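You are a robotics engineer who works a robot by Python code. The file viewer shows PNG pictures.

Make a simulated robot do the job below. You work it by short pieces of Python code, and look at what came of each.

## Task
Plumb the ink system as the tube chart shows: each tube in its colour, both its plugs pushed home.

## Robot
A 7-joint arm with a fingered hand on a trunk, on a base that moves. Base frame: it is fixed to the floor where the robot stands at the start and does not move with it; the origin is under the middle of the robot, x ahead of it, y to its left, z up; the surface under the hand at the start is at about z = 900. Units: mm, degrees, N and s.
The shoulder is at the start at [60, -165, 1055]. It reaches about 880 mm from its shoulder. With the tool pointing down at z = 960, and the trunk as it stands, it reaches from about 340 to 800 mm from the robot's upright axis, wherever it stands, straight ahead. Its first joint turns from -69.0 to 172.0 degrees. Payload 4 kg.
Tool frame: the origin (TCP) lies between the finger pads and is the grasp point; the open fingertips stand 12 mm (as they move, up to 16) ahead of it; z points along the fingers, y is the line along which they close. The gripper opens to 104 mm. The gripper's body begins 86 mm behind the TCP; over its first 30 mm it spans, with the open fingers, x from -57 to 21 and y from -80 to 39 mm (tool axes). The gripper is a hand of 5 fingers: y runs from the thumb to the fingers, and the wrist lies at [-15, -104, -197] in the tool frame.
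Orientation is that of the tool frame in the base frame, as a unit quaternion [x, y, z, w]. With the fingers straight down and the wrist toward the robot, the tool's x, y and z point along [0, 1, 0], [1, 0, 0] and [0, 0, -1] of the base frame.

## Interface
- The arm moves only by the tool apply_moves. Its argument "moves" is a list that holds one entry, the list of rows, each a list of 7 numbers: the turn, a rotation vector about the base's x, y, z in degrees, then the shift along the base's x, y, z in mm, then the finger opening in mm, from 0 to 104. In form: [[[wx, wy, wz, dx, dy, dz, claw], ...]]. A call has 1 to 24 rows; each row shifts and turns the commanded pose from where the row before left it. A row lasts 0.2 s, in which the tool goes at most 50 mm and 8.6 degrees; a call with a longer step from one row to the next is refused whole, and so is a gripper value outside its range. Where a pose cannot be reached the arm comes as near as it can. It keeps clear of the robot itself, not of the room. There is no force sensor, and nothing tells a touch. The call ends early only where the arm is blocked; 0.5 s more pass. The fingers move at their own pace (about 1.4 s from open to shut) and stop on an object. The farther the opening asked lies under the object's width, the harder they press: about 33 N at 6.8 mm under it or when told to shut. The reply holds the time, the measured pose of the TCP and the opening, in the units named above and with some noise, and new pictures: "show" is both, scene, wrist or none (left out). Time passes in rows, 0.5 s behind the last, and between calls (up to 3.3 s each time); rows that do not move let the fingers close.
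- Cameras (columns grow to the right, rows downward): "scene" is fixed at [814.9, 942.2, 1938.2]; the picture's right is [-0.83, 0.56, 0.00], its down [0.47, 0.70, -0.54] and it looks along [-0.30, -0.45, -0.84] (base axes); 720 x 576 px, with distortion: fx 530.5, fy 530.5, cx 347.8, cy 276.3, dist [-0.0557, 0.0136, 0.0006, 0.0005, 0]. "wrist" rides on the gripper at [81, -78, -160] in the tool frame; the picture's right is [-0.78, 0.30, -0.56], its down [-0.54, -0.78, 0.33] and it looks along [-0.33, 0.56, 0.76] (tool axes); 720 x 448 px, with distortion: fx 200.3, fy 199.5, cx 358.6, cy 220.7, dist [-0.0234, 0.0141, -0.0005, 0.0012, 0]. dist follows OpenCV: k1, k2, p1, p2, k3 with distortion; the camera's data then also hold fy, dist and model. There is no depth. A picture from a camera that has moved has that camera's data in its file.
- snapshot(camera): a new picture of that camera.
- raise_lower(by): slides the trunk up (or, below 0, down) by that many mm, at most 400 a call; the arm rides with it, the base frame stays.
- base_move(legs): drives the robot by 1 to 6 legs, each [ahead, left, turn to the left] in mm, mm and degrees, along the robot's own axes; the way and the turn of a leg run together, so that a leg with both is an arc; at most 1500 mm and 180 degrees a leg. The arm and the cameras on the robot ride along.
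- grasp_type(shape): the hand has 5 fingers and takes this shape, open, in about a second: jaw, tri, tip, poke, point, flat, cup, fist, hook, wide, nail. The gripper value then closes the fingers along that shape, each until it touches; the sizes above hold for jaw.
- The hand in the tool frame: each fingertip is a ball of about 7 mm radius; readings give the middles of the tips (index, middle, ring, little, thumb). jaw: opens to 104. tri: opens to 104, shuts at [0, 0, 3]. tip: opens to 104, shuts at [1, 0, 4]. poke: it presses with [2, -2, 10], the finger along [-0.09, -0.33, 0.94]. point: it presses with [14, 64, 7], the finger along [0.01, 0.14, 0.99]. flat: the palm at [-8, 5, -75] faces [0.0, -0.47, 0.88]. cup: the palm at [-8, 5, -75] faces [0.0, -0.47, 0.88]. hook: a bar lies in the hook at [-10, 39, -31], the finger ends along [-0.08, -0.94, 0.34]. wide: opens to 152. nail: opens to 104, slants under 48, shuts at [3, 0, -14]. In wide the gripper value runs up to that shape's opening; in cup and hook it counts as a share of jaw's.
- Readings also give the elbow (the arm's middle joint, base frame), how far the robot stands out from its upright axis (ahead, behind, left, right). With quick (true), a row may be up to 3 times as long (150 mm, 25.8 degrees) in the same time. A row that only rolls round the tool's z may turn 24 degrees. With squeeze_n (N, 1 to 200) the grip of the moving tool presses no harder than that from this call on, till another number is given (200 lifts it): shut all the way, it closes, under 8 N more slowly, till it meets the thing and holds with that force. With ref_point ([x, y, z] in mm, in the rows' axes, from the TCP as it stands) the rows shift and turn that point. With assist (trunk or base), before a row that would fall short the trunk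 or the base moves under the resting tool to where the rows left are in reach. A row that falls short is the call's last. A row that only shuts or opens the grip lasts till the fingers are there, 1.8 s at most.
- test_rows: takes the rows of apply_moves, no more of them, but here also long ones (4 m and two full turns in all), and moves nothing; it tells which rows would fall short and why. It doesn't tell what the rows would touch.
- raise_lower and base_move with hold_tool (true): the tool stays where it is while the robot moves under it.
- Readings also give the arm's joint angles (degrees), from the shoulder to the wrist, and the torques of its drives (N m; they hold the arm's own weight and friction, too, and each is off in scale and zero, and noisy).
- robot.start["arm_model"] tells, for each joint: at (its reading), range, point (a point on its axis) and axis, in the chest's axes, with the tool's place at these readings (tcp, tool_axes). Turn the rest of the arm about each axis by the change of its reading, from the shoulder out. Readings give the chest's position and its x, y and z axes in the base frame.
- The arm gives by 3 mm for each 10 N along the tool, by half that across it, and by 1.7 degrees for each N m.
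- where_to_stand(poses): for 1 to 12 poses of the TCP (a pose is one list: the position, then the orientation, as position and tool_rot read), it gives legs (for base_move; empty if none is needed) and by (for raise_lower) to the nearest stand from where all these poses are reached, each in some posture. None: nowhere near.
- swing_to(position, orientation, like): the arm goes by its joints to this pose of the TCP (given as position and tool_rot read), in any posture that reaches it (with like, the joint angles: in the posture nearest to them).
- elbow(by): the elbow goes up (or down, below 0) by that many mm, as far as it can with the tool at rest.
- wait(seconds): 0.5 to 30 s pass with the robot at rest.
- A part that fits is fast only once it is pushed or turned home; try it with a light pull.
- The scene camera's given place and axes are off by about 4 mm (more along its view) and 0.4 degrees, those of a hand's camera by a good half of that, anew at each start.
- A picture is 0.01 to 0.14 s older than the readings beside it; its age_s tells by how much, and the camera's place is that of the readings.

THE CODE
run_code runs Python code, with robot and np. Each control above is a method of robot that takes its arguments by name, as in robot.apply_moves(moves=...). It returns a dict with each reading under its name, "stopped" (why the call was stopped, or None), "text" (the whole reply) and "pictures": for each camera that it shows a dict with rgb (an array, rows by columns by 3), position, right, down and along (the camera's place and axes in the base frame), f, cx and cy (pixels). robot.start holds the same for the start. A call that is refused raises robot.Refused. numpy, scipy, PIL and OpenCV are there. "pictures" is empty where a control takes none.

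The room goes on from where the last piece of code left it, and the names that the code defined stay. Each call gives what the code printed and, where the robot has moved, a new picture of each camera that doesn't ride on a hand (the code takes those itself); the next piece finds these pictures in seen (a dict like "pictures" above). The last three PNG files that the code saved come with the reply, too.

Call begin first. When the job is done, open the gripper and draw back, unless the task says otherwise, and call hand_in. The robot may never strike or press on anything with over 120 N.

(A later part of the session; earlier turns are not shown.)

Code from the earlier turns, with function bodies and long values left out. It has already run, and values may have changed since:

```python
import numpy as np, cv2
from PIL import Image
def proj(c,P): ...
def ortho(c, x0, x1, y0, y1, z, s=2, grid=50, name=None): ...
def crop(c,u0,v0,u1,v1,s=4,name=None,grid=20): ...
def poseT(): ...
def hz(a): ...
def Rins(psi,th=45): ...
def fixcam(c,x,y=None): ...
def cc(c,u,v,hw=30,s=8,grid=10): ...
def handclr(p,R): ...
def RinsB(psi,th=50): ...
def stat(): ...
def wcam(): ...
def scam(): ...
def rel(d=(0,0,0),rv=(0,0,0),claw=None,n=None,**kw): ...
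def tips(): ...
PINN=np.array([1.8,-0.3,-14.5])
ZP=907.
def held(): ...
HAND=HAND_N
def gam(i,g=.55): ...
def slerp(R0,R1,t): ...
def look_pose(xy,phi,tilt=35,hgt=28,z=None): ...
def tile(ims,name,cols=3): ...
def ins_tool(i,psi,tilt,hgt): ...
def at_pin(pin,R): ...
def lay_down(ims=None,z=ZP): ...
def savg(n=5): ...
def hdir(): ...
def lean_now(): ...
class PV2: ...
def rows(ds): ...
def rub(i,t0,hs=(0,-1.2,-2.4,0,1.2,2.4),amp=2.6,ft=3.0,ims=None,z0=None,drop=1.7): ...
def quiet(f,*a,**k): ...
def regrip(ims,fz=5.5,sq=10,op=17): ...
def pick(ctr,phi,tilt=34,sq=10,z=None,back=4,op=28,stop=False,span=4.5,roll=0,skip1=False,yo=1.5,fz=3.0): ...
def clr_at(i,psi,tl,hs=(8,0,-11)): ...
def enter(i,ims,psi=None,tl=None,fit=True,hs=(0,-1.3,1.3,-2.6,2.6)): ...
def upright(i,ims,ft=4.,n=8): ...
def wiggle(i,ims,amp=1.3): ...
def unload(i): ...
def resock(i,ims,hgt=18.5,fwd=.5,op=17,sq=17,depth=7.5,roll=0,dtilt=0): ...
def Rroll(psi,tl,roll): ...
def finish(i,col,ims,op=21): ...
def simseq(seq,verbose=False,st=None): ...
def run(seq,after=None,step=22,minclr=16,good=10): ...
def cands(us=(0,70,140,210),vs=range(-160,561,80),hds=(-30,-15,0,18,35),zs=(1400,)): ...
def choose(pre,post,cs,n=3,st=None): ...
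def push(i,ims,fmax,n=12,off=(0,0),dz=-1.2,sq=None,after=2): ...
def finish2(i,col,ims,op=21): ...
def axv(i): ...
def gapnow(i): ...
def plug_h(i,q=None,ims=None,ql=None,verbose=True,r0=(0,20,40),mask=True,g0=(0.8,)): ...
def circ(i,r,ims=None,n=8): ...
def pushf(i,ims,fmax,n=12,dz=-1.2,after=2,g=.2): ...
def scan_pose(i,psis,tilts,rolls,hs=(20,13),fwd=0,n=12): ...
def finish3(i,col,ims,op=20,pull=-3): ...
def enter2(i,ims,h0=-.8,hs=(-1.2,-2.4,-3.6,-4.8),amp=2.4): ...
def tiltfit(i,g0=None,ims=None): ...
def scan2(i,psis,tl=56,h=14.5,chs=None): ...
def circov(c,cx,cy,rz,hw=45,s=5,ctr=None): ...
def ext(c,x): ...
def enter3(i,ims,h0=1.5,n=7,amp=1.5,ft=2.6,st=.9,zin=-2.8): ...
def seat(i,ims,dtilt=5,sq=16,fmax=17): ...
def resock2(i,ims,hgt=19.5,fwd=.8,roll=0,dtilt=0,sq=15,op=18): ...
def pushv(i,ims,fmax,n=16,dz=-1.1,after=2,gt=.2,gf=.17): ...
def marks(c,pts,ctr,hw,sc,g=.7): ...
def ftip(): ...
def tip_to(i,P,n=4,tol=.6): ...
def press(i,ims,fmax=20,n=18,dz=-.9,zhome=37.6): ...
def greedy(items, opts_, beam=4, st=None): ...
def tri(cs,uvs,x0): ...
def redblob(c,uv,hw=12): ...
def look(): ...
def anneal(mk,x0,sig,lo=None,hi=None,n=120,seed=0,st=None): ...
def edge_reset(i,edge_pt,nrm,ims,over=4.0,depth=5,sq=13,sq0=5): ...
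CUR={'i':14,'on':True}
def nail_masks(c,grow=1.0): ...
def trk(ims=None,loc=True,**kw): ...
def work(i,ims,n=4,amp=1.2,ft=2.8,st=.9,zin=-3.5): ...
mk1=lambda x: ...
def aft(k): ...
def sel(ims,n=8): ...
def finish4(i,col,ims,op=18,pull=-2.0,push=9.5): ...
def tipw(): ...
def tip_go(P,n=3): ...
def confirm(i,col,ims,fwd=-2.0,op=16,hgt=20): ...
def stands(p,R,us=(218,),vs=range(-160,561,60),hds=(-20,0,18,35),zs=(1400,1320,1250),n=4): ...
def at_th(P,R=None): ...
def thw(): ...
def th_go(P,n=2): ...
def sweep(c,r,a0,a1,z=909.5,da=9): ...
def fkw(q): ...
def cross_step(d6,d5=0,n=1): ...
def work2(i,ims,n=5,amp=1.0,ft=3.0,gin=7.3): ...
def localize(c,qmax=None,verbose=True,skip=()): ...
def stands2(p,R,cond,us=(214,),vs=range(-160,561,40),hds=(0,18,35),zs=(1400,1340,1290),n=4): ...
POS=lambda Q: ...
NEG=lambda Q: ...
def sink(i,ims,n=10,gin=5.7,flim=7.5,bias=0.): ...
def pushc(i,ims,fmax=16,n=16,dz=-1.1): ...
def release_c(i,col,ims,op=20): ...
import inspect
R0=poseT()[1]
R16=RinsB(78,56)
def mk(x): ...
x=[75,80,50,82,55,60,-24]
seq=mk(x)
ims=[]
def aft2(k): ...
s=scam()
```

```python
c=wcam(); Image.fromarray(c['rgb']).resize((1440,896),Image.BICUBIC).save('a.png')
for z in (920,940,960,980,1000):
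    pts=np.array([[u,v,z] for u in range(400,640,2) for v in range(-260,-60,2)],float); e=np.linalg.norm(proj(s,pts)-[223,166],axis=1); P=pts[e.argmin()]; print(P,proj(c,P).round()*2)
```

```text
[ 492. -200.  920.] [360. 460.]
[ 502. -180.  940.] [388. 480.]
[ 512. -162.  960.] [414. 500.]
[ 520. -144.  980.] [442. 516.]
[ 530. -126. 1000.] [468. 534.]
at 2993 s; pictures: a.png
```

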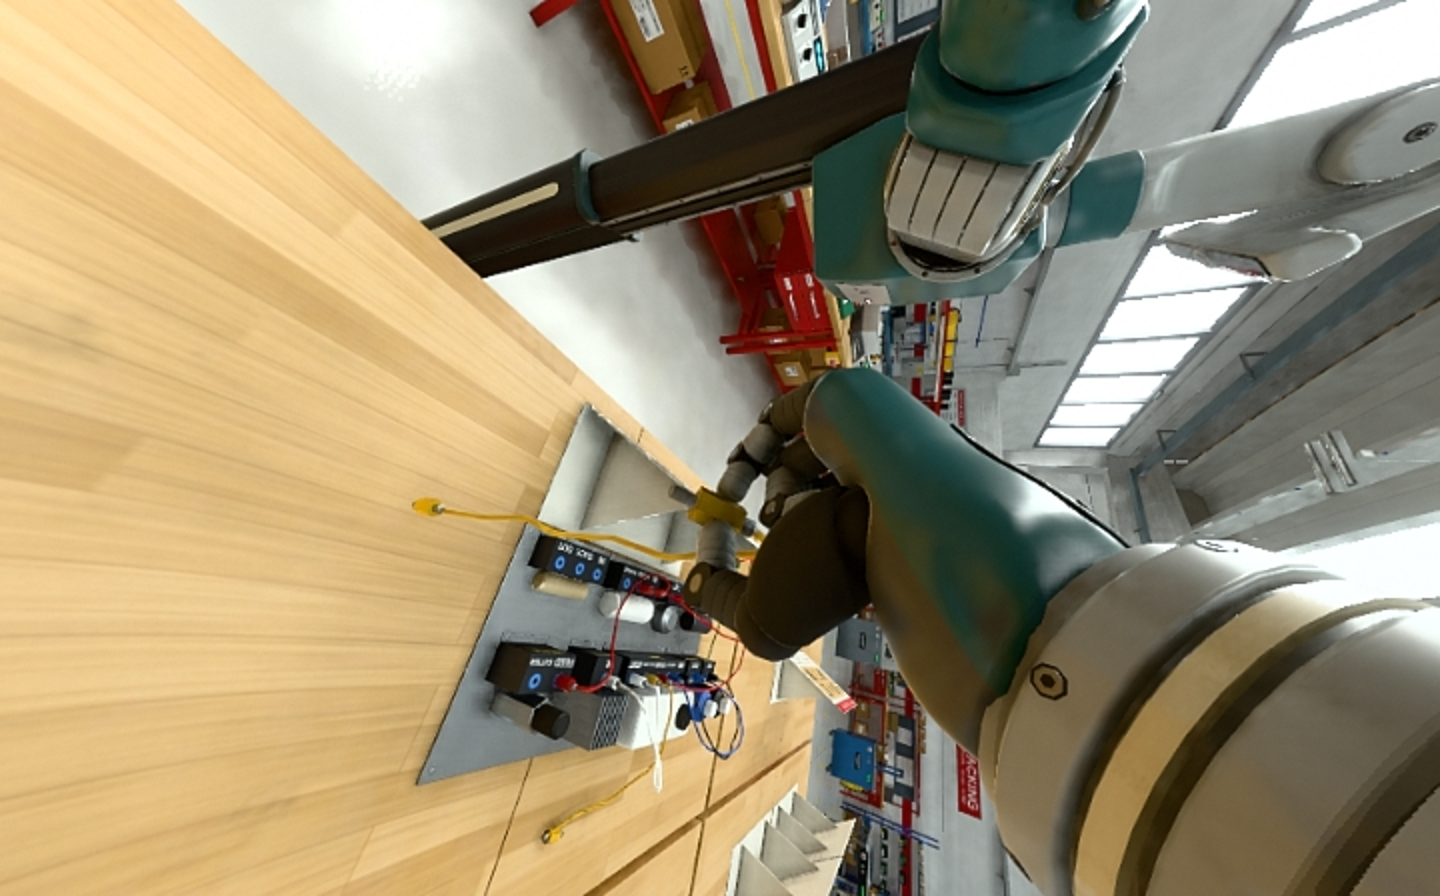

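```python
Rm=poseT()[1]; ims=[]
seq=[at_pin([510,-210,1247],Rm),at_pin([495,-170,1215],Rm),at_pin([470,-100,1175],RinsB(84,45)),at_pin([475,-50,1130],RinsB(86,50))]
print(simseq(seq,True)[0])
sims=[]
def aft2(k):
    ims.append(cc(wcam(),330,250,110,2)); sims.append(crop(scam(),120,20,360,260,2)); return held()
run(seq,aft2,step=14); tile(ims+sims,'a.png',4); ims=[]; trk(ims); tile(ims,'b.png')
```

```text
[ 510. -210. 1247.] q[ 61. 109. -69. 101. -35.  94.  26.] clr 238 fing 339 marg 21 j6 94 err 0.0 score 23.3
   [ 495. -170. 1215.] q[ 60. 108. -72. 108. -37.  85.  28.] clr 188 fing 307 marg 25 j6 85 err 0.0 score 23.4
   [ 470. -100. 1175.] q[ 59. 102. -80. 113. -33.  73.  17.] clr 114 fing 260 marg 31 j6 73 err 0.0 score 23.4
   [ 475.  -50. 1130.] q[ 57.  92. -84. 109. -33.  66.  11.] clr 63 fing 196 marg 32 j6 66 err 0.0 score 23.2
23.71031938748821
t 3005.0 tcp [ 475.56  -39.21 1121.7 ] q [ 54.  93. -81. 112. -33.  64.  11.] elb [ 390. -412. 1402.] open 9.2 clr [ 64. 197.] chest [  52.  -37. 1402.]
  fit2 [(91, -5.0, 74), (87, -2.5, 68), (83, 0.0, 65), (81, 2.5, 68), (77, 5.0, 74), (73, 7.5, 82)]
  grip: along 2.5 shallow 5.2 theta 83.8 yaw 0.1 off flats 21
     tip [26.99 -1.22 -6.34]
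at 3005 s; pictures: scene, a.png, b.png
```

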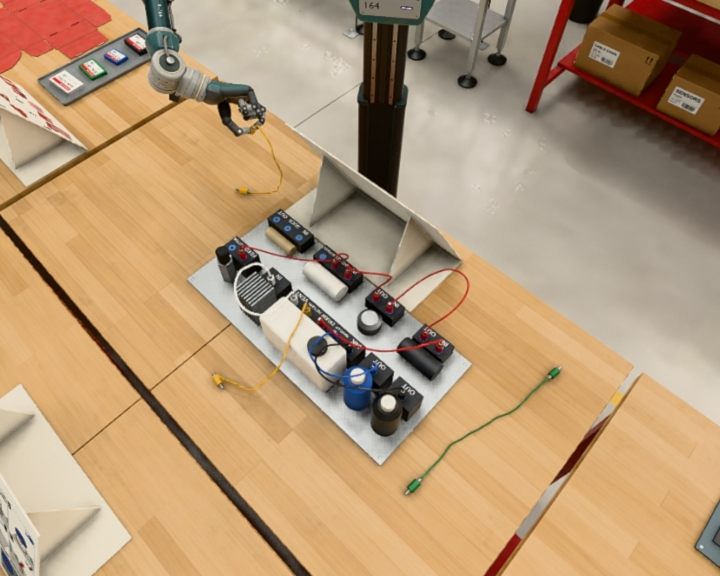

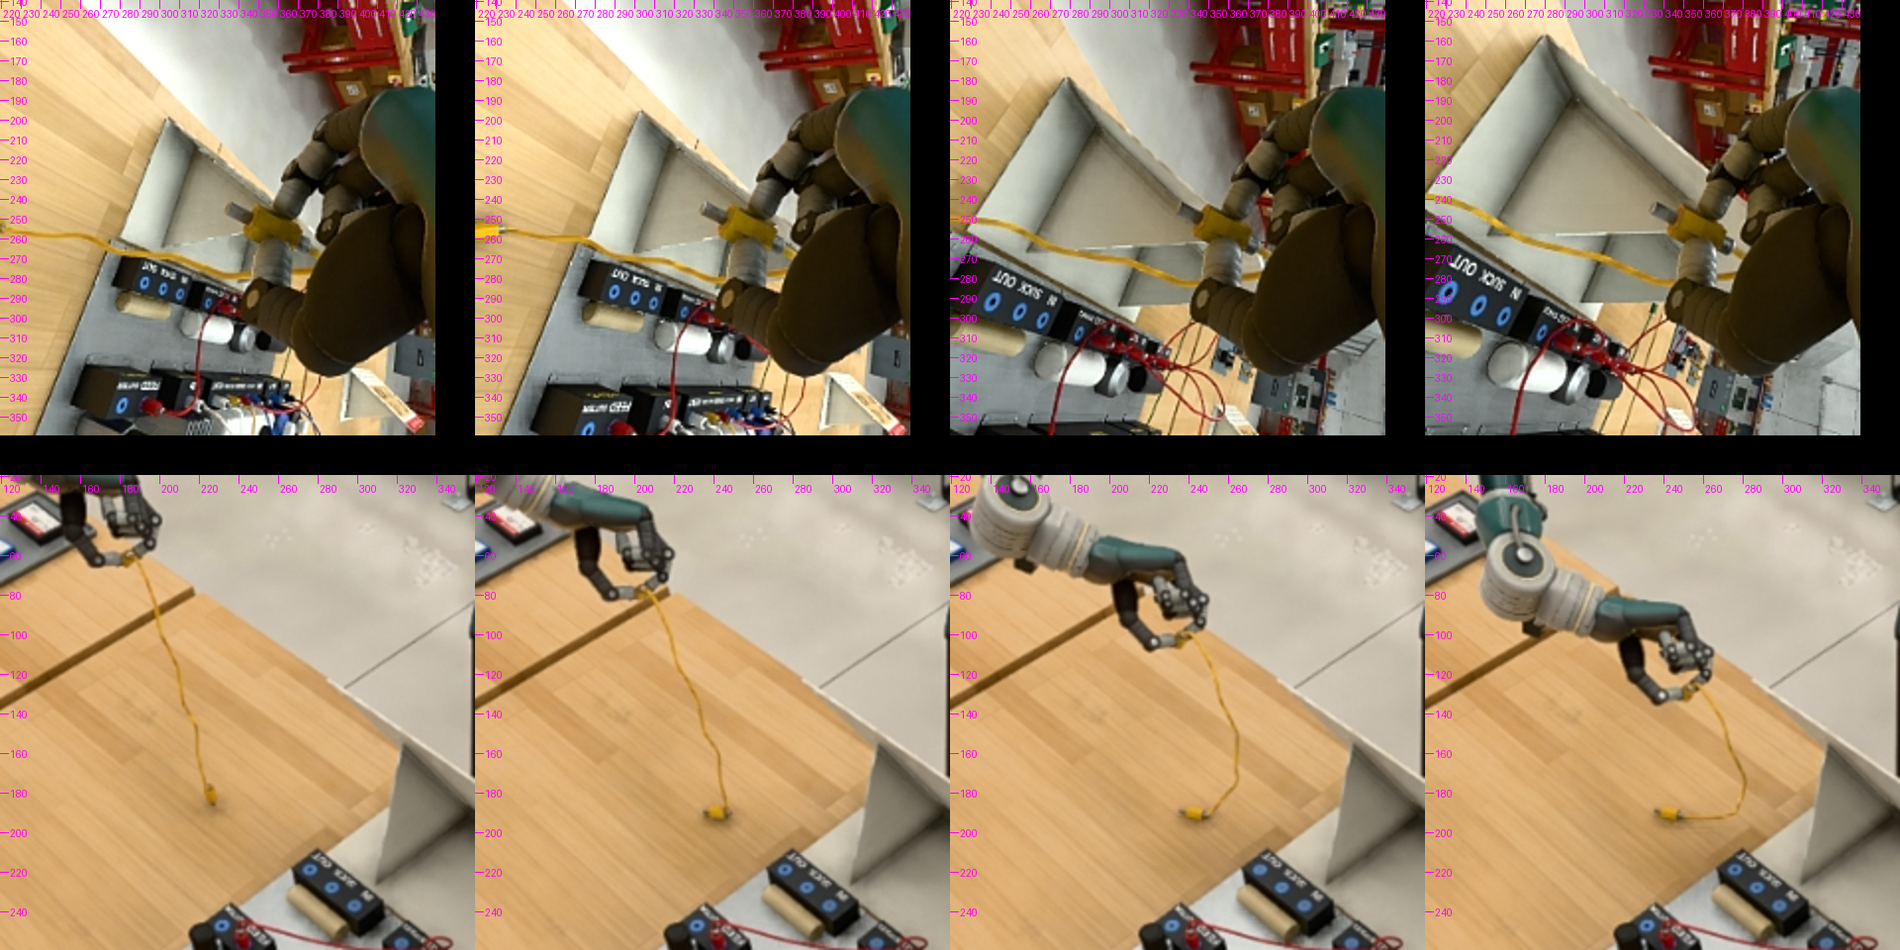

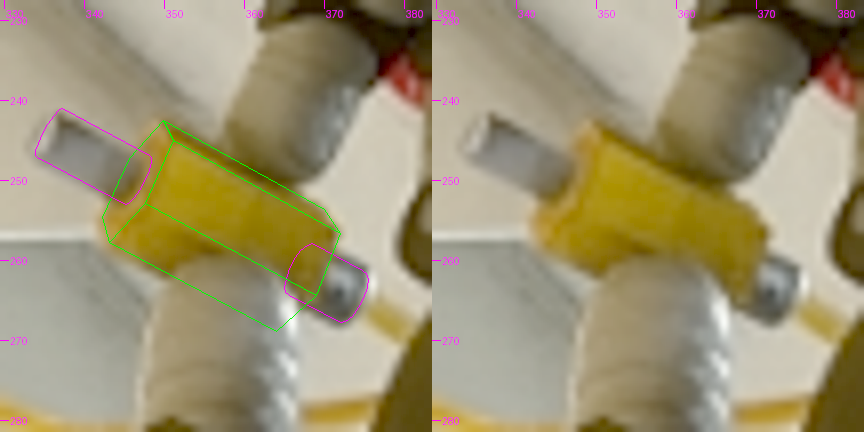

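```python
Rl=Rins(-98,22); Rc=poseT()[1]
seq=[at_pin([450,-150,1080],slerp(Rc,Rl,.4)),at_pin([425,-235,990],slerp(Rc,Rl,.85)),at_pin([420,-255,940],Rl)]
print(simseq(seq,True)[0]); ims=[]
if run(seq,aft,step=18):
    ctr,ph=lay_down(ims); print(ctr,ph)
tile(ims,'a.png',3)
s=savg(2); ortho(s,290,700,-400,100,907,s=2.5,grid=50,name='or.png')
```

```text
[ 450. -150. 1080.] q[ 51.  96. -81. 112. -53.  72.  33.] clr 79 fing 172 marg 32 j6 67 err 0.0 score 23.4
   [ 425. -235.  990.] q[ 43.  87. -86. 106. -76.  78.  57.] clr 144 fing 82 marg 32 j6 73 err 0.0 score 23.4
   [ 420. -255.  940.] q[ 41.  79. -90.  98. -82.  79.  64.] clr 96 fing 32 marg 36 j6 78 err 0.0 score 23.5
23.87715270768825
Traceback (most recent call last):
  File "code203", line 24, in run
    if after and after(k) is False: print('after stop',k); stat(); return False
                 ~~~~~^^^
  File "code361", line 5, in aft
    ims.append(gam(cc(wcam(),355,254,30,5),.7)); return held()
                      ~~~~^^
  File "code31", line 3, in wcam
    def wcam(): return fixcam(snapT(),MOUNT)
                       ~~~~~~^^^^^^^^^^^^^^^
  File "code18", line 4, in fixcam
    R=Rc(c); d=dict(c)
TypeError: 'numpy.ndarray' object is not callable
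at 3008 s; pictures: scene
```

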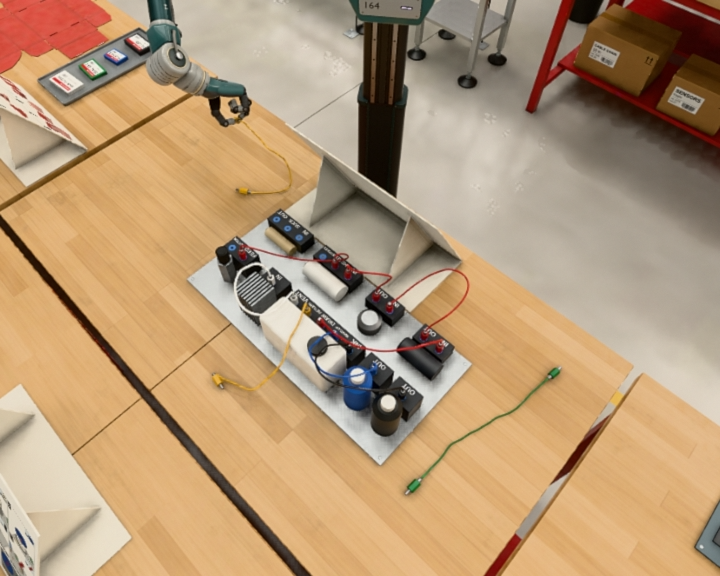

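```python
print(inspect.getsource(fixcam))
import linecache, types
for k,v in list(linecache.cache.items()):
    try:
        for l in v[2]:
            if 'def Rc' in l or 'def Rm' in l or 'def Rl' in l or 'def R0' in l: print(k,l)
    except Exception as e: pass
def names(co):
    s_=set(co.co_names)
    for k in co.co_consts:
        if isinstance(k,types.CodeType): s_|=names(k)
    return s_
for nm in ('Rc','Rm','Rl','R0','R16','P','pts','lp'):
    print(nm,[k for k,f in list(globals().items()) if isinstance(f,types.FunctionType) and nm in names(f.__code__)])
```

```text
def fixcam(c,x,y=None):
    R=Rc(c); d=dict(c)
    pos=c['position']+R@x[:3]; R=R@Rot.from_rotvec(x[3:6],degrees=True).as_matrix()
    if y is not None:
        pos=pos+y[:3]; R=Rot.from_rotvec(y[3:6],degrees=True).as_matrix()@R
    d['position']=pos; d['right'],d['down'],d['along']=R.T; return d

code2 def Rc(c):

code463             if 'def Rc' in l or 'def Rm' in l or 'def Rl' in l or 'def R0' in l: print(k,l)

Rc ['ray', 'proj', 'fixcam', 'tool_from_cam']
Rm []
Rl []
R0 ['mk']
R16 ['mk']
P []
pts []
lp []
at 3008 s; pictures: none, as the robot has not moved
```

```python
L_=linecache.cache['code2'][2]; j=[k for k,l in enumerate(L_) if l.startswith('def Rc')][0]; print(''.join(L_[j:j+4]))
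k2=j+1
while L_[k2].startswith(' '): k2+=1
exec(''.join(L_[j:k2]))
FN={k:f for k,f in globals().items() if isinstance(f,types.FunctionType)}
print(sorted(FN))
ims=[]
if held() and run(seq[1:],aft,step=18):
    ctr,ph=lay_down(ims); print(ctr,ph)
tile(ims,'a.png',3)
s=savg(2); ortho(s,290,700,-400,100,907,s=2.5,grid=50,name='or.png')
```

```text
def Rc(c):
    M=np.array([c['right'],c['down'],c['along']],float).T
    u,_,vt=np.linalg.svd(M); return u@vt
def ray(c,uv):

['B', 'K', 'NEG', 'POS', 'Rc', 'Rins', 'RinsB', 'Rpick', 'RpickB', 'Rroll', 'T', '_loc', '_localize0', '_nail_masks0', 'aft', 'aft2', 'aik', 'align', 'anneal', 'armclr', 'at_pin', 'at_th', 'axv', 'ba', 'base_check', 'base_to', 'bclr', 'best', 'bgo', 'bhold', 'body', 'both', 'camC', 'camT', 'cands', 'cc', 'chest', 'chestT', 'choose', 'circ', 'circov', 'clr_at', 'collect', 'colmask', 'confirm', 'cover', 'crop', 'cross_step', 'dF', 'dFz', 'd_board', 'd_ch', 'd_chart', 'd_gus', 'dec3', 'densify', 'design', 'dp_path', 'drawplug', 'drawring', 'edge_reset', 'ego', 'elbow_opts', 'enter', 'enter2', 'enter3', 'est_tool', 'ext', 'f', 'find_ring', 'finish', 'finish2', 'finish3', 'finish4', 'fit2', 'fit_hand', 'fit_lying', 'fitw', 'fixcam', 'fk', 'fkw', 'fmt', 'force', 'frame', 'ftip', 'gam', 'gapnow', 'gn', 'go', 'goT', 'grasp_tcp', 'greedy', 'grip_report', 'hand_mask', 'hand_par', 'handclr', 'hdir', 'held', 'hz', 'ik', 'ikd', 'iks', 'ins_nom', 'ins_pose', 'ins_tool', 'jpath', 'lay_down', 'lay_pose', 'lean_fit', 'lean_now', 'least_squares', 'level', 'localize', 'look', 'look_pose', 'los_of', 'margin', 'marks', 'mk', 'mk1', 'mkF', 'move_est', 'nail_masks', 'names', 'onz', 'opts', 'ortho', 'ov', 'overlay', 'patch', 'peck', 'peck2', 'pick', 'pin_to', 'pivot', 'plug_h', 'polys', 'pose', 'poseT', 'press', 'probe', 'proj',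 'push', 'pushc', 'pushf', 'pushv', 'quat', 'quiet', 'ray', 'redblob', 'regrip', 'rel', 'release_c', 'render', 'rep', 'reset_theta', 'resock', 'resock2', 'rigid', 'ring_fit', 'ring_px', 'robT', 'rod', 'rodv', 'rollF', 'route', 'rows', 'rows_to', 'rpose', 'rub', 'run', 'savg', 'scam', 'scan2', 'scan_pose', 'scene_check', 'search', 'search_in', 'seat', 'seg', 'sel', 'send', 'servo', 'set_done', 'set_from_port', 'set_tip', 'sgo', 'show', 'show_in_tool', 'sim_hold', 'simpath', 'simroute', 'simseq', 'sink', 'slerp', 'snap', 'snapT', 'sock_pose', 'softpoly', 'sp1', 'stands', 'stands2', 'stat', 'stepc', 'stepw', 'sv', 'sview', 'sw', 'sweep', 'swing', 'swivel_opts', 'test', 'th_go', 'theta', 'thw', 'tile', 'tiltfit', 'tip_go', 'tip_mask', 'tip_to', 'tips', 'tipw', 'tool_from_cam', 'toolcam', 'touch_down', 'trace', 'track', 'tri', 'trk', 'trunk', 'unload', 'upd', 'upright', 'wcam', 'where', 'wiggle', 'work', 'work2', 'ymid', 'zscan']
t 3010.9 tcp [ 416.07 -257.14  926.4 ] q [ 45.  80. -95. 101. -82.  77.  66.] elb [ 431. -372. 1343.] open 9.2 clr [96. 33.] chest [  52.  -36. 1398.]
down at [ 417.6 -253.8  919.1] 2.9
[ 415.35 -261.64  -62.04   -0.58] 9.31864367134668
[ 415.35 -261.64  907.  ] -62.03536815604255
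at 3015 s; pictures: scene, a.png, or.png
```

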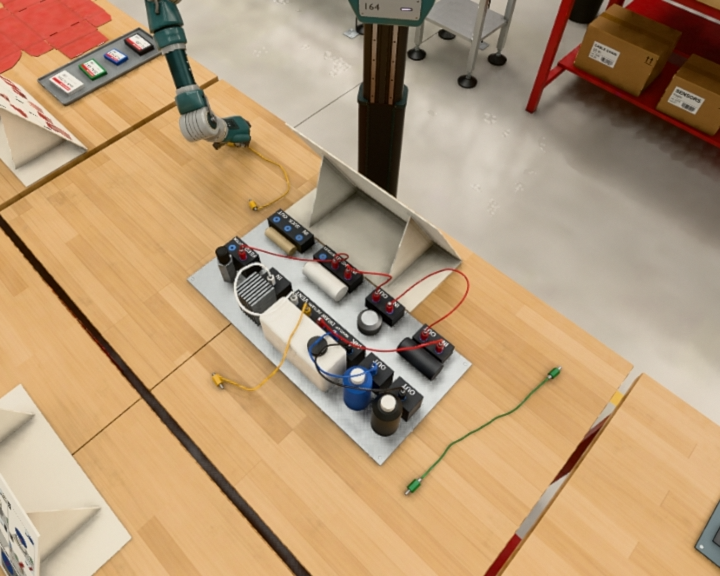

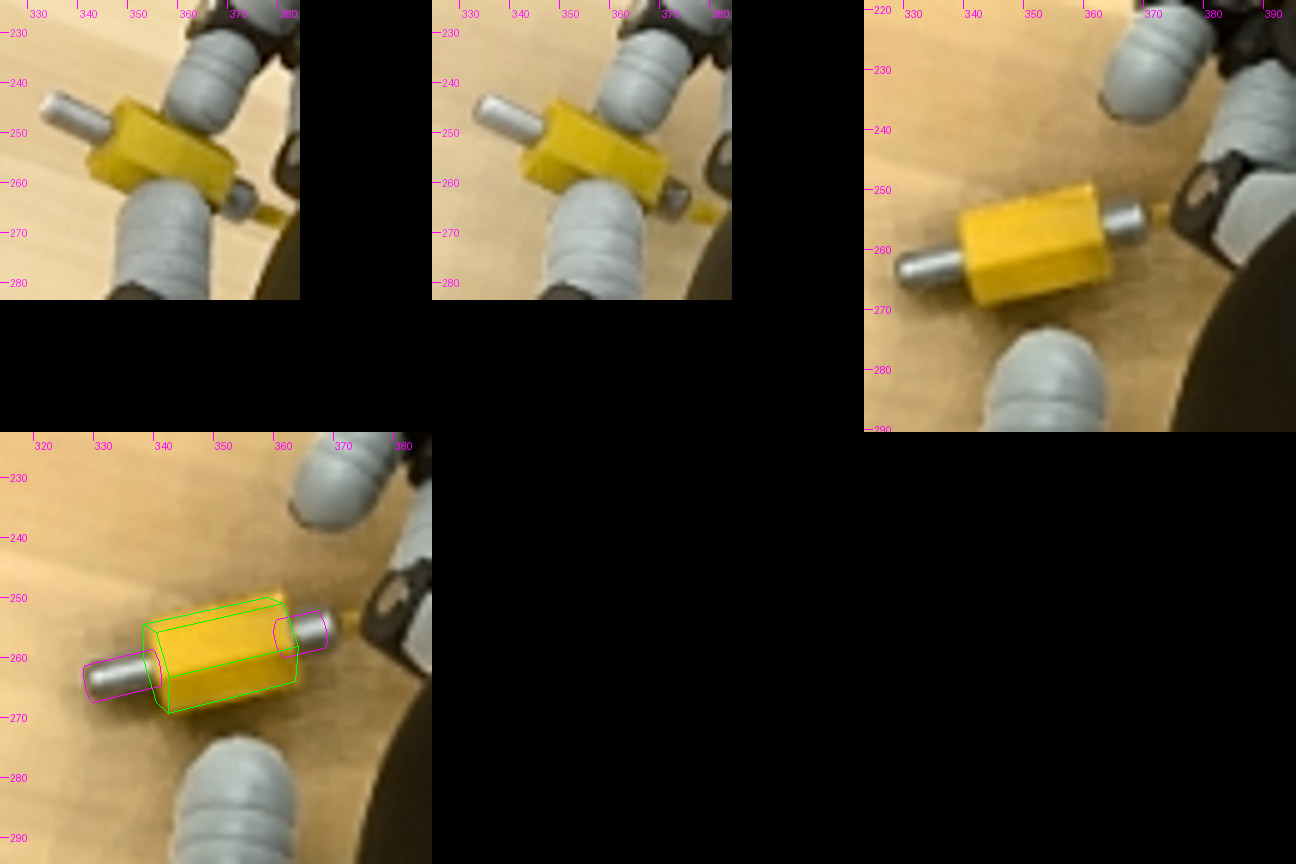

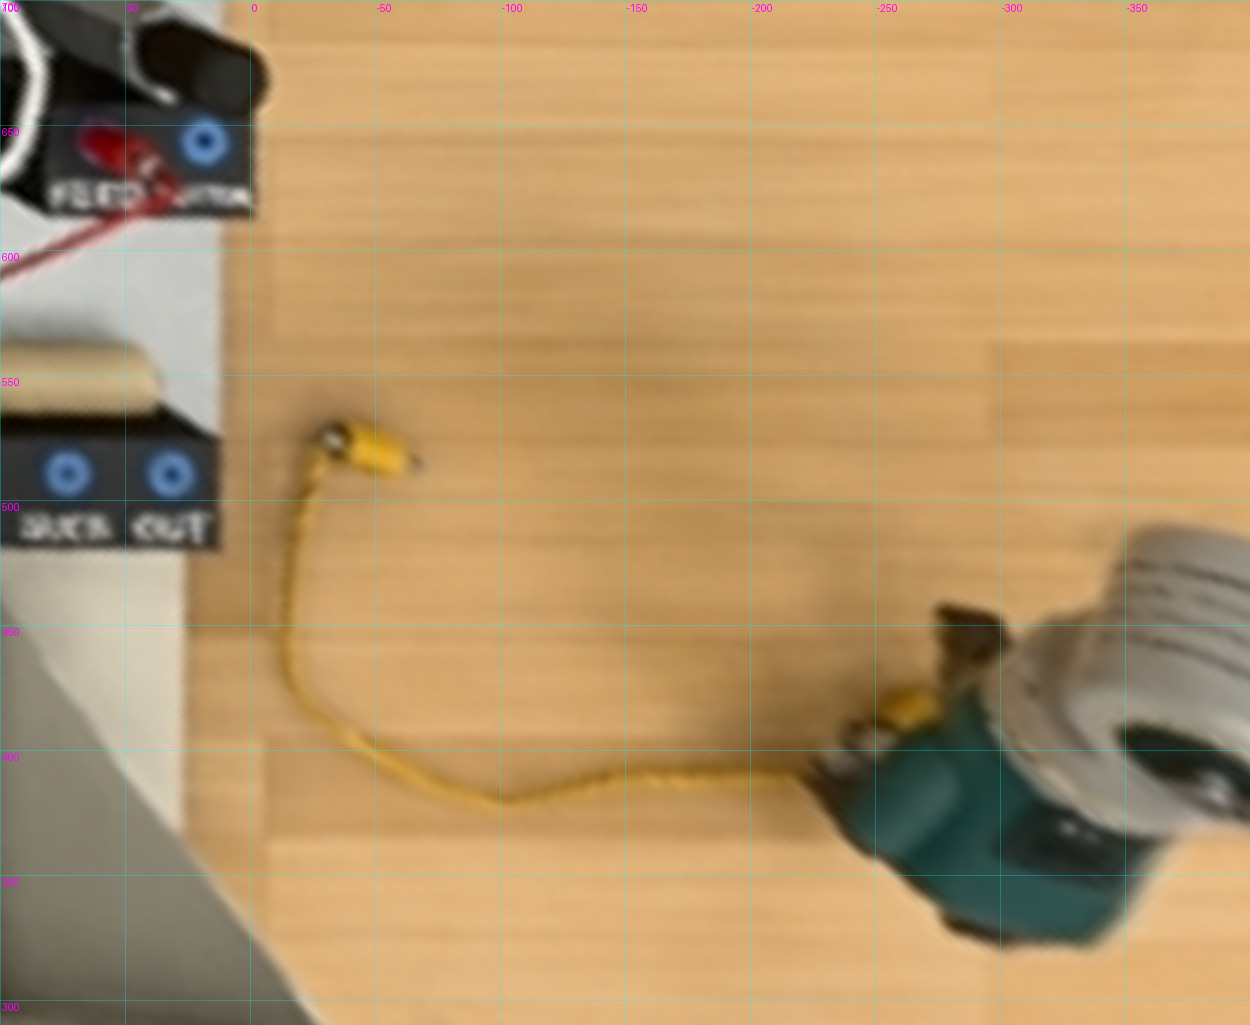

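```python
print(HAND[17:].round())
for phi in (-115,-105,-95):
  for tl in (25,33,40):
    R=Rins(phi,tl); p=np.array([520,-50,ZP])-3.5*hz(phi)-R@PINN; b,c=handclr(p,R); j=17+b[17:].argmin(); print(phi,tl,b[17:].round(),j,(p+R@HAND[j,:3]).round(),c.min().round())
```

```text
[[ -15.  -25. -110.   34.]
 [ -15.  -55. -135.   36.]
 [ -15.  -80. -165.   36.]
 [ -15. -104. -197.   50.]
 [  81.  -78. -160.   10.]
 [  86.  -87. -172.   19.]
 [  45.  -80. -165.   10.]]
-115 25 [ 28.  36.  46.  49. 159. 159. 126.] 17 [567.  -7. 986.] 93.0
-115 33 [ 19.  19.  27.  23. 142. 141. 108.] 17 [572.   3. 978.] 90.0
-115 40 [ 12.   5.  11.   1. 126. 125.  92.] 20 [ 670.   27. 1036.] 87.0
-105 25 [ 20.  34.  40.  37. 149. 148. 117.] 17 [559.   1. 986.] 86.0
-105 33 [ 10.  20.  23.  14. 132. 131. 100.] 17 [562.  11. 978.] 82.0
-105 40 [  1.  10.  10.  -5. 118. 116.  85.] 20 [ 655.   52. 1036.] 79.0
-95 25 [ 15.  37.  40.  34. 139. 138. 109.] 17 [550.   7. 986.] 82.0
-95 33 [  4.  28.  28.  17. 124. 123.  94.] 17 [551.  17. 978.] 77.0
-95 40 [ -6.  22.  16.   5. 112. 110.  82.] 17 [551.  25. 969.] 74.0
at 3015 s; pictures: none, as the robot has not moved
```

```python
lp=look_pose((520,-50),-105,30)
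p_,R_=poseT()
seq=[(p_+[0,0,50],R_),(lp[0]+[0,-30,50],lp[1]),lp]
print(simseq(seq,True)[0])
rel(claw=40,n=1); run(seq,step=20); rel()
c=wcam(); ortho(c,480,560,-90,-10,907,s=8,grid=10,name='or.png'); Image.fromarray(c['rgb']).resize((1440,896),Image.BICUBIC).save('a.png')
```

```text
[ 418. -254.  982.] q[ 47.  84. -92. 105. -81.  83.  66.] clr 114 fing 50 marg 32 j6 80 err 0.0 score 23.4
   [533. -81. 985.] q[ 59.  52. -87.  71. -75. 101.  78.] clr 102 fing 62 marg 14 j6 85 err 0.0 score 17.6
   [533. -51. 935.] q[ 56.  43. -88.  59. -76.  98.  74.] clr 47 fing 10 marg 15 j6 98 err 0.0 score 19.2
18.024599376643216
t 3021.7 tcp [533.17 -53.82 921.5 ] q [ 55.  44. -86.  63. -78.  99.  77.] elb [ 494. -193. 1251.] open 40.2 clr [48. 11.] chest [  51.  -35. 1399.]
at 3022 s; pictures: scene, or.png, a.png
```

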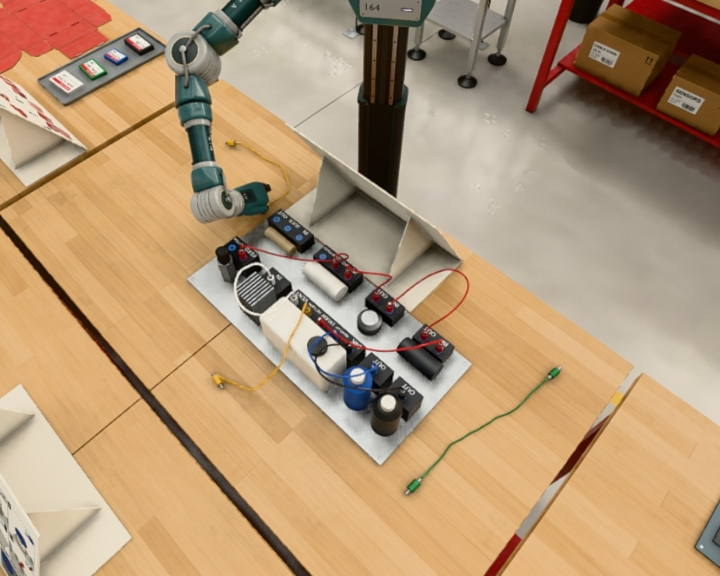

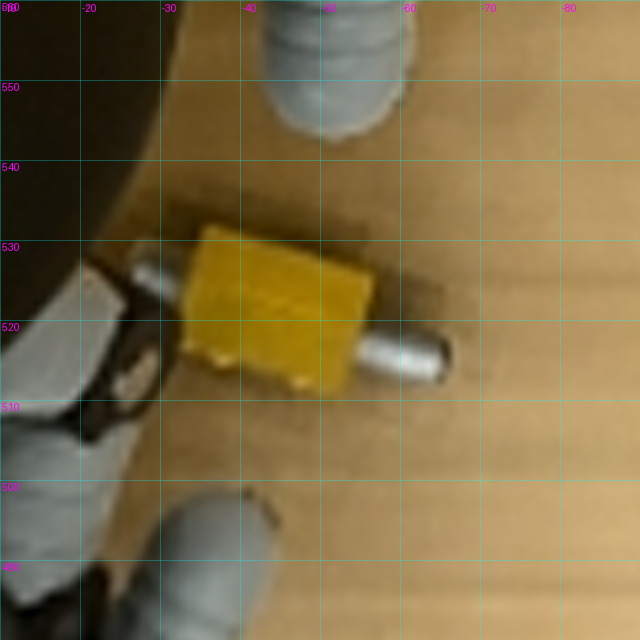

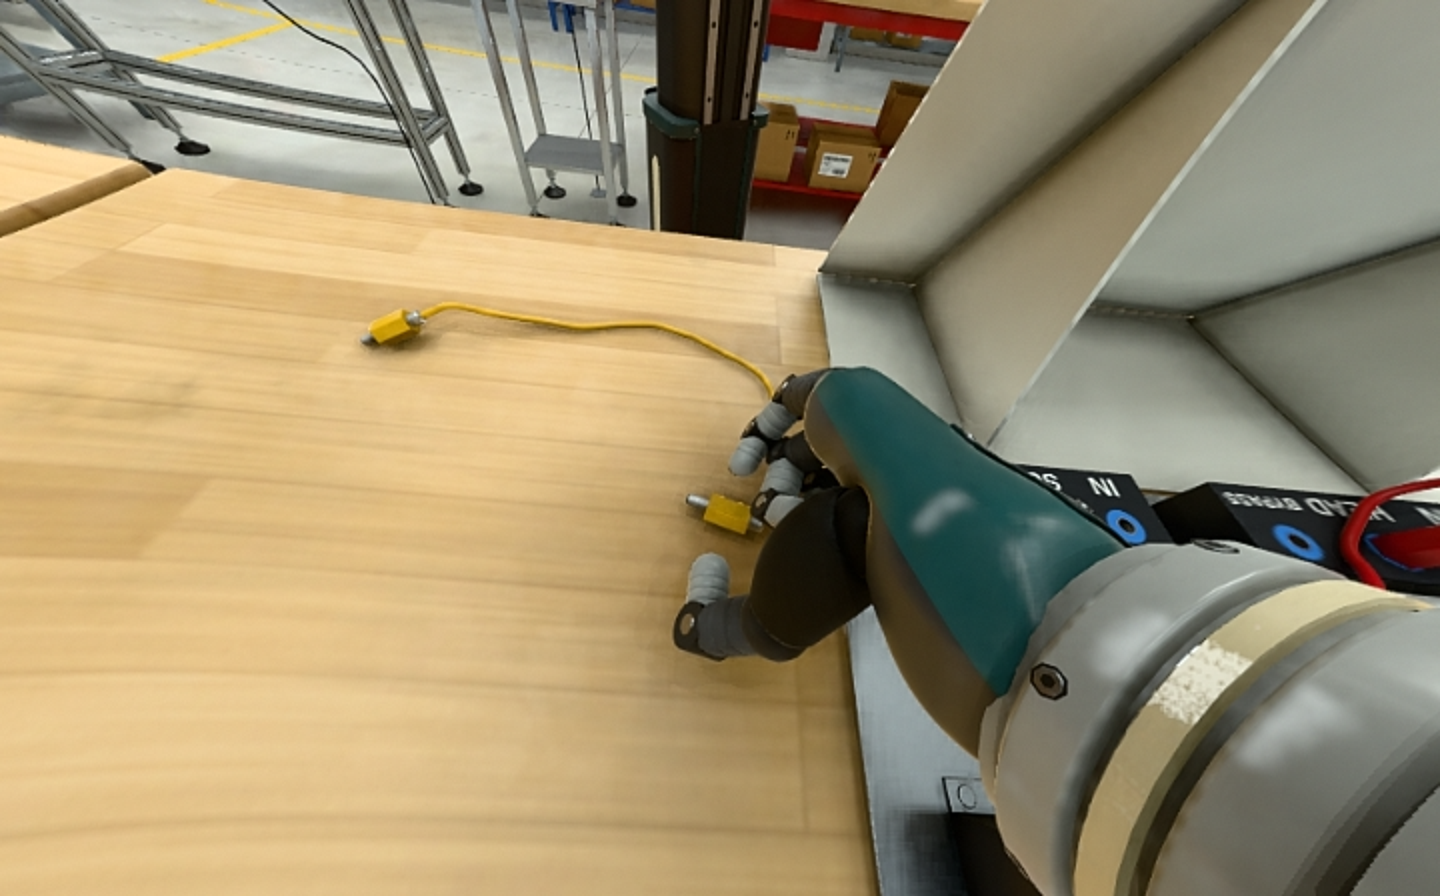

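```python
ok=pick(np.array([521,-44,ZP]),-106,tilt=30,roll=0,yo=0,fz=4.5,back=3.5); print(ok); stat()
rel(claw=0,squeeze_n=12,n=1)
Rq=poseT()[1]; R16=RinsB(80,55)
def mk(x): return [at_pin([525,-60,960],Rq),at_pin([545,-70,1030],slerp(Rq,RinsB(88,50),.5)),at_pin([560,20,1060],RinsB(90,42)),at_pin([555,130,1040],RinsB(86,50)),at_pin([535,200,1005],R16)]
print(simseq(mk(0),True)[0])
```

```text
fit1 [ 521.23  -44.13 -106.94   -7.97] 8.1
fit2 [ 522.33  -44.65 -105.67   -2.32] 8.8
touch [-1.4 -0.4  0.4  1.2  3.   2.6  4.2  3.   4.6] pin [522.35 -42.31 911.16]
fit3 [ 520.78  -43.69 -106.65   -2.54] 9.1 in tool [ 1.85  0.35 -9.62]
(9.2, [3.8, 10.9, -13.5], [3.2, -13.7, -14.6])
(9.3, [4.2, 11.5, -13.9], [3.2, -13.7, -14.6])
  fit2 [(73, -5.0, 41), (69, -2.5, 42), (65, 0.0, 45), (60, 2.5, 49), (56, 5.0, 53), (55, 7.5, 57)]
  grip: along 0.8 shallow 3.1 theta 70.4 yaw -3.2 off flats 18
     tip [23.59 -2.32 -3.66]
True
t 3032.2 tcp [520.78 -48.25 903.5 ] q [ 53.  42. -87.  62. -77.  95.  77.] elb [ 487. -187. 1244.] open 9.3 clr [31. -8.] chest [  52.  -37. 1401.]
   [525. -60. 960.] q[ 56.  48. -86.  68. -76.  99.  78.] clr 75 fing 31 marg 16 j6 99 err 0.0 score 20.7
   [ 545.  -70. 1030.] q[ 52.  70. -74.  87. -63.  85.  49.] clr 96 fing 47 marg 19 j6 85 err 0.0 score 23.3
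   [ 560.   20. 1060.] q[ 48.  66. -67.  83. -49.  78.  21.] clr 89 fing 99 marg 32 j6 78 err 0.0 score 23.4
   [ 555.  130. 1040.] q[ 48.  54. -66.  79. -49.  68.  22.] clr 63 fing 79 marg 40 j6 68 err 0.0 score 23.3
   [ 535.  200. 1005.] q[ 44.  46. -66.  77. -50.  55.  20.] clr 59 fing 53 marg 52 j6 55 err 0.0 score 23.4
21.15655878303861
at 3033 s; pictures: scene, pk.png
```

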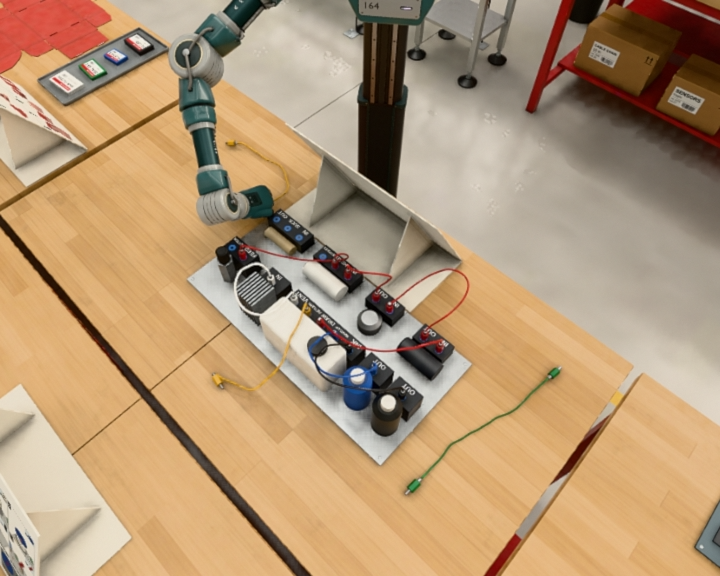

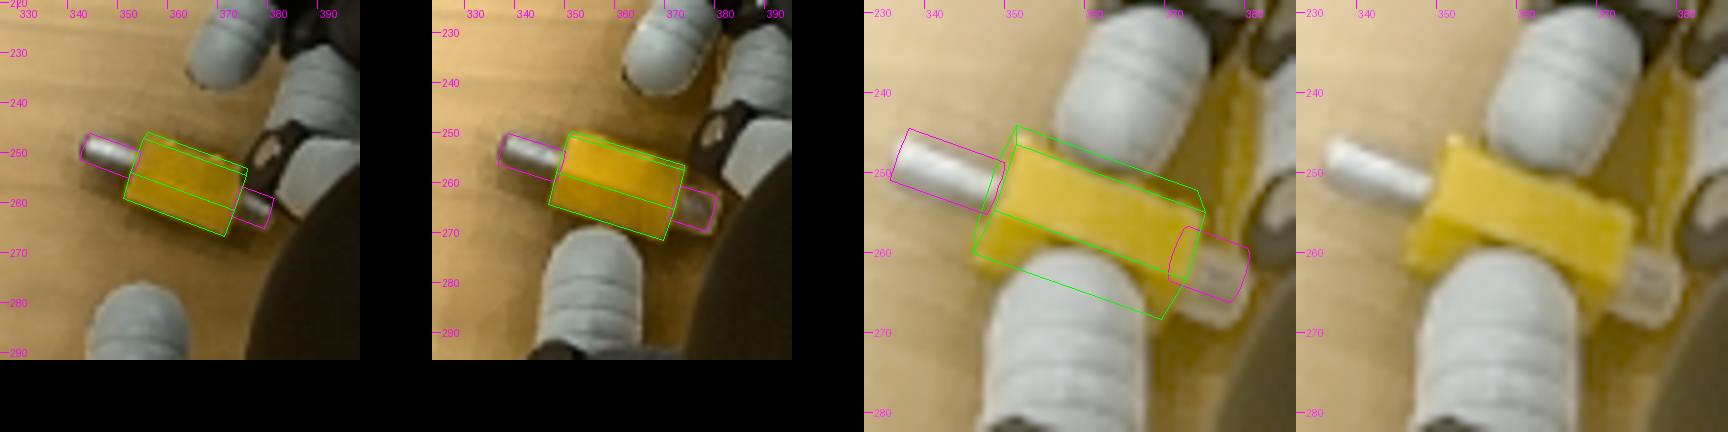

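```python
ims=[]; sims=[]
def aft2(k):
    ims.append(gam(cc(wcam(),345,250,60,4),.7)); sims.append(crop(scam(),170,110,370,310,2)); return held()
CUR.update(i=16,col='yellow')
run(mk(0),aft2,step=18); tile(ims+sims,'a.png',5); ims=[]; q=trk(ims); tile(ims,'b.png')
Image.fromarray(q['rgb']).resize((1440,896),Image.BICUBIC).save('c.png')
```

```text
t 3045.4 tcp [535.69 211.23 999.  ] q [ 43.  47. -66.  80. -50.  53.  21.] elb [ 470. -225. 1227.] open 7.9 clr [64. 55.] chest [  51.  -34. 1404.]
  fit2 [(76, -5.0, 118), (72, -2.5, 118), (67, 0.0, 124), (62, 2.5, 133), (56, 5.0, 138), (51, 7.5, 144)]
  grip: along -0.5 shallow 5.2 theta 71.8 yaw -2.4 off flats 19
     tip [22.   -2.41 -2.56]
at 3045 s; pictures: scene, a.png, b.png, c.png
```

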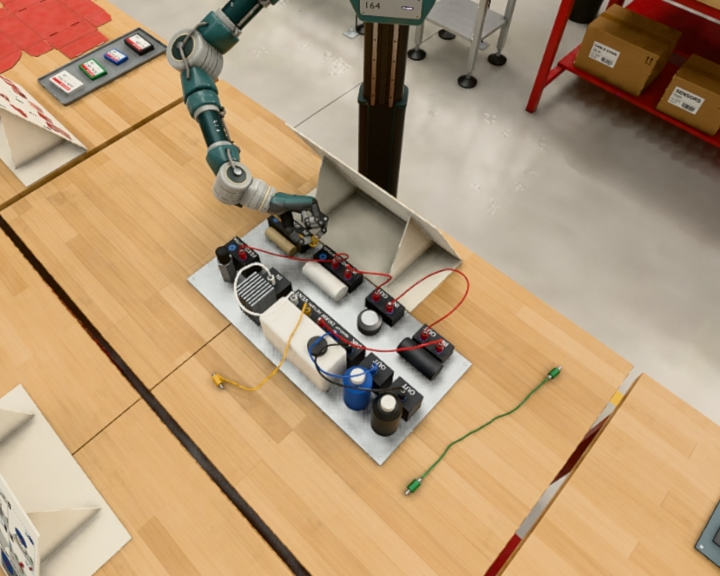

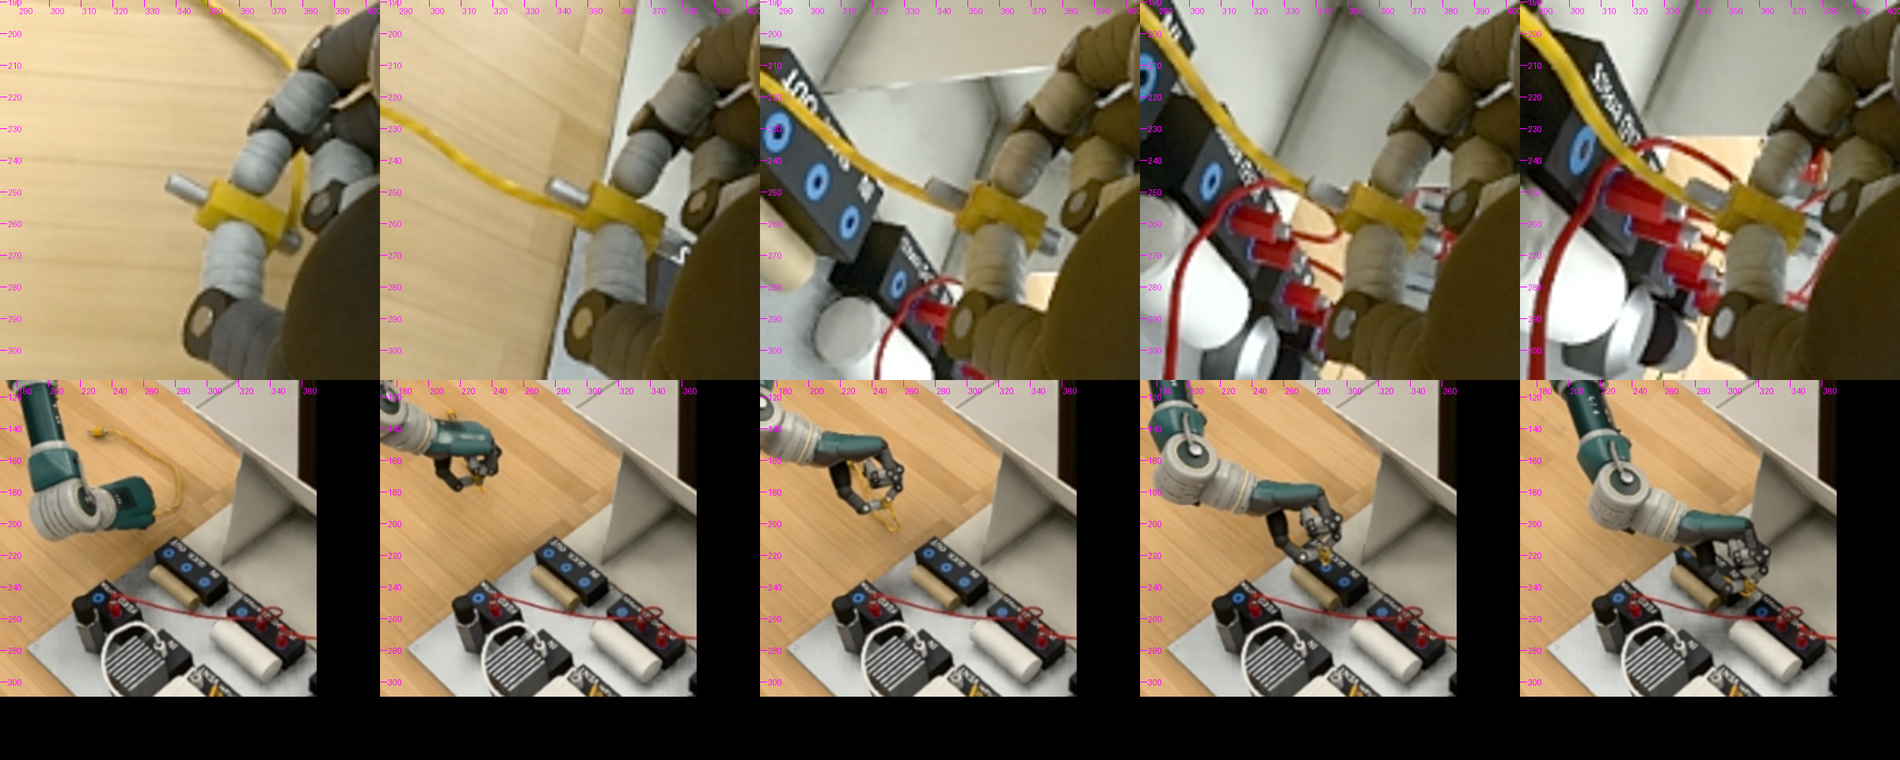

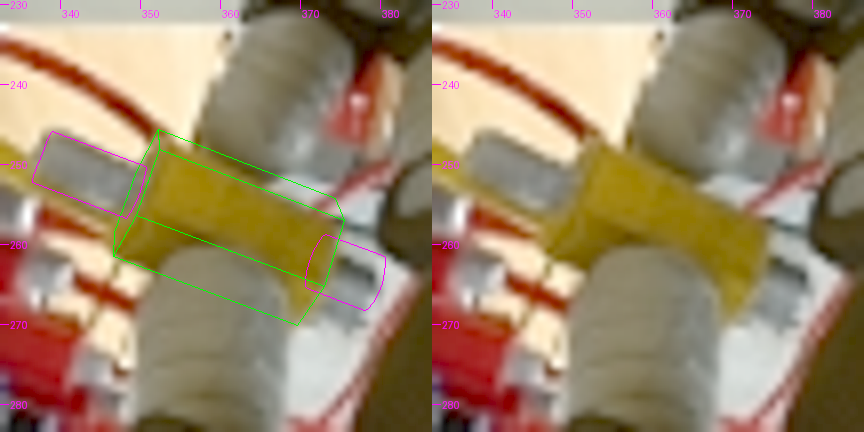

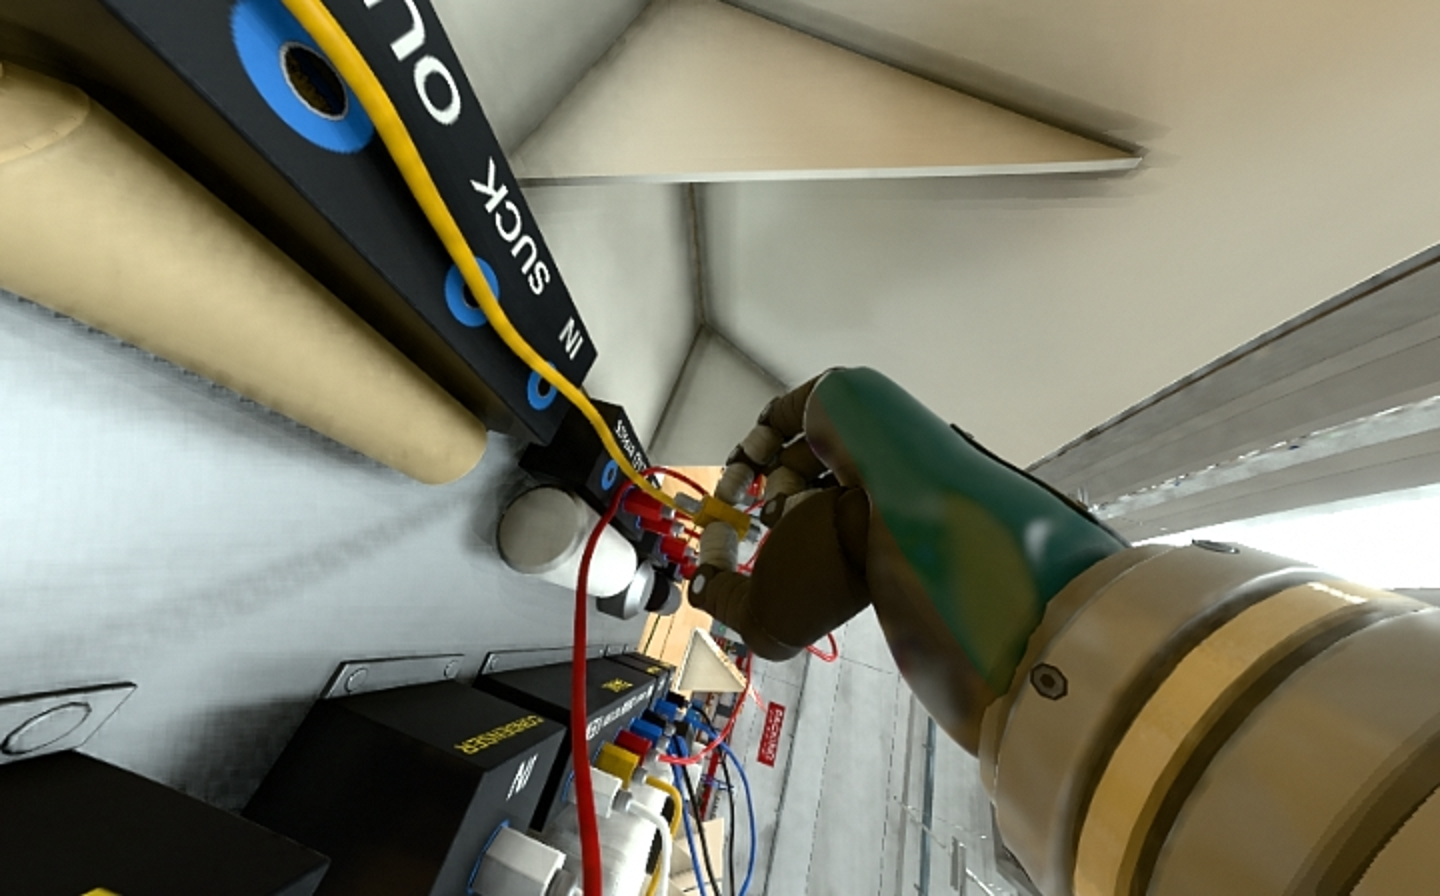

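```python
R16=RinsB(80,57)
seq=[at_pin([503,228,1010],R16),at_pin([528,214,992],R16)]
print(simseq(seq,True)[0]); ims=[]; sims=[]
def aft2(k):
    ims.append(gam(cc(wcam(),335,245,50,6),.7)); sims.append(crop(scam(),280,200,380,300,6)); return held()
run(seq,aft2,step=14,minclr=12,good=5); q=trk(ims); tile(ims+sims,'a.png',3); print(tips())
```

```text
[ 503.  228. 1010.] q[ 43.  44. -67.  82. -51.  49.  22.] clr 61 fing 44 marg 62 j6 49 err 0.0 score 23.5
   [528. 214. 992.] q[ 42.  43. -65.  75. -49.  54.  17.] clr 58 fing 35 marg 61 j6 54 err 0.0 score 23.5
23.946558606886857
t 3047.9 tcp [530.59 225.85 987.3 ] q [ 42.  44. -66.  78. -50.  52.  18.] elb [ 466. -215. 1218.] open 7.9 clr [61. 38.] chest [  51.  -34. 1404.]
  fit2 [(80, -5.0, 116), (77, -2.5, 116), (72, 0.0, 118), (67, 2.5, 121), (62, 5.0, 127), (60, 7.5, 139)]
  grip: along -0.0 shallow 3.1 theta 73.2 yaw -0.4 off flats 14
     tip [23.32 -1.67 -4.86]
(7.9, [3.4, 9.9, -13.0], [1.9, -13.7, -15.3])
at 3048 s; pictures: scene, a.png
```

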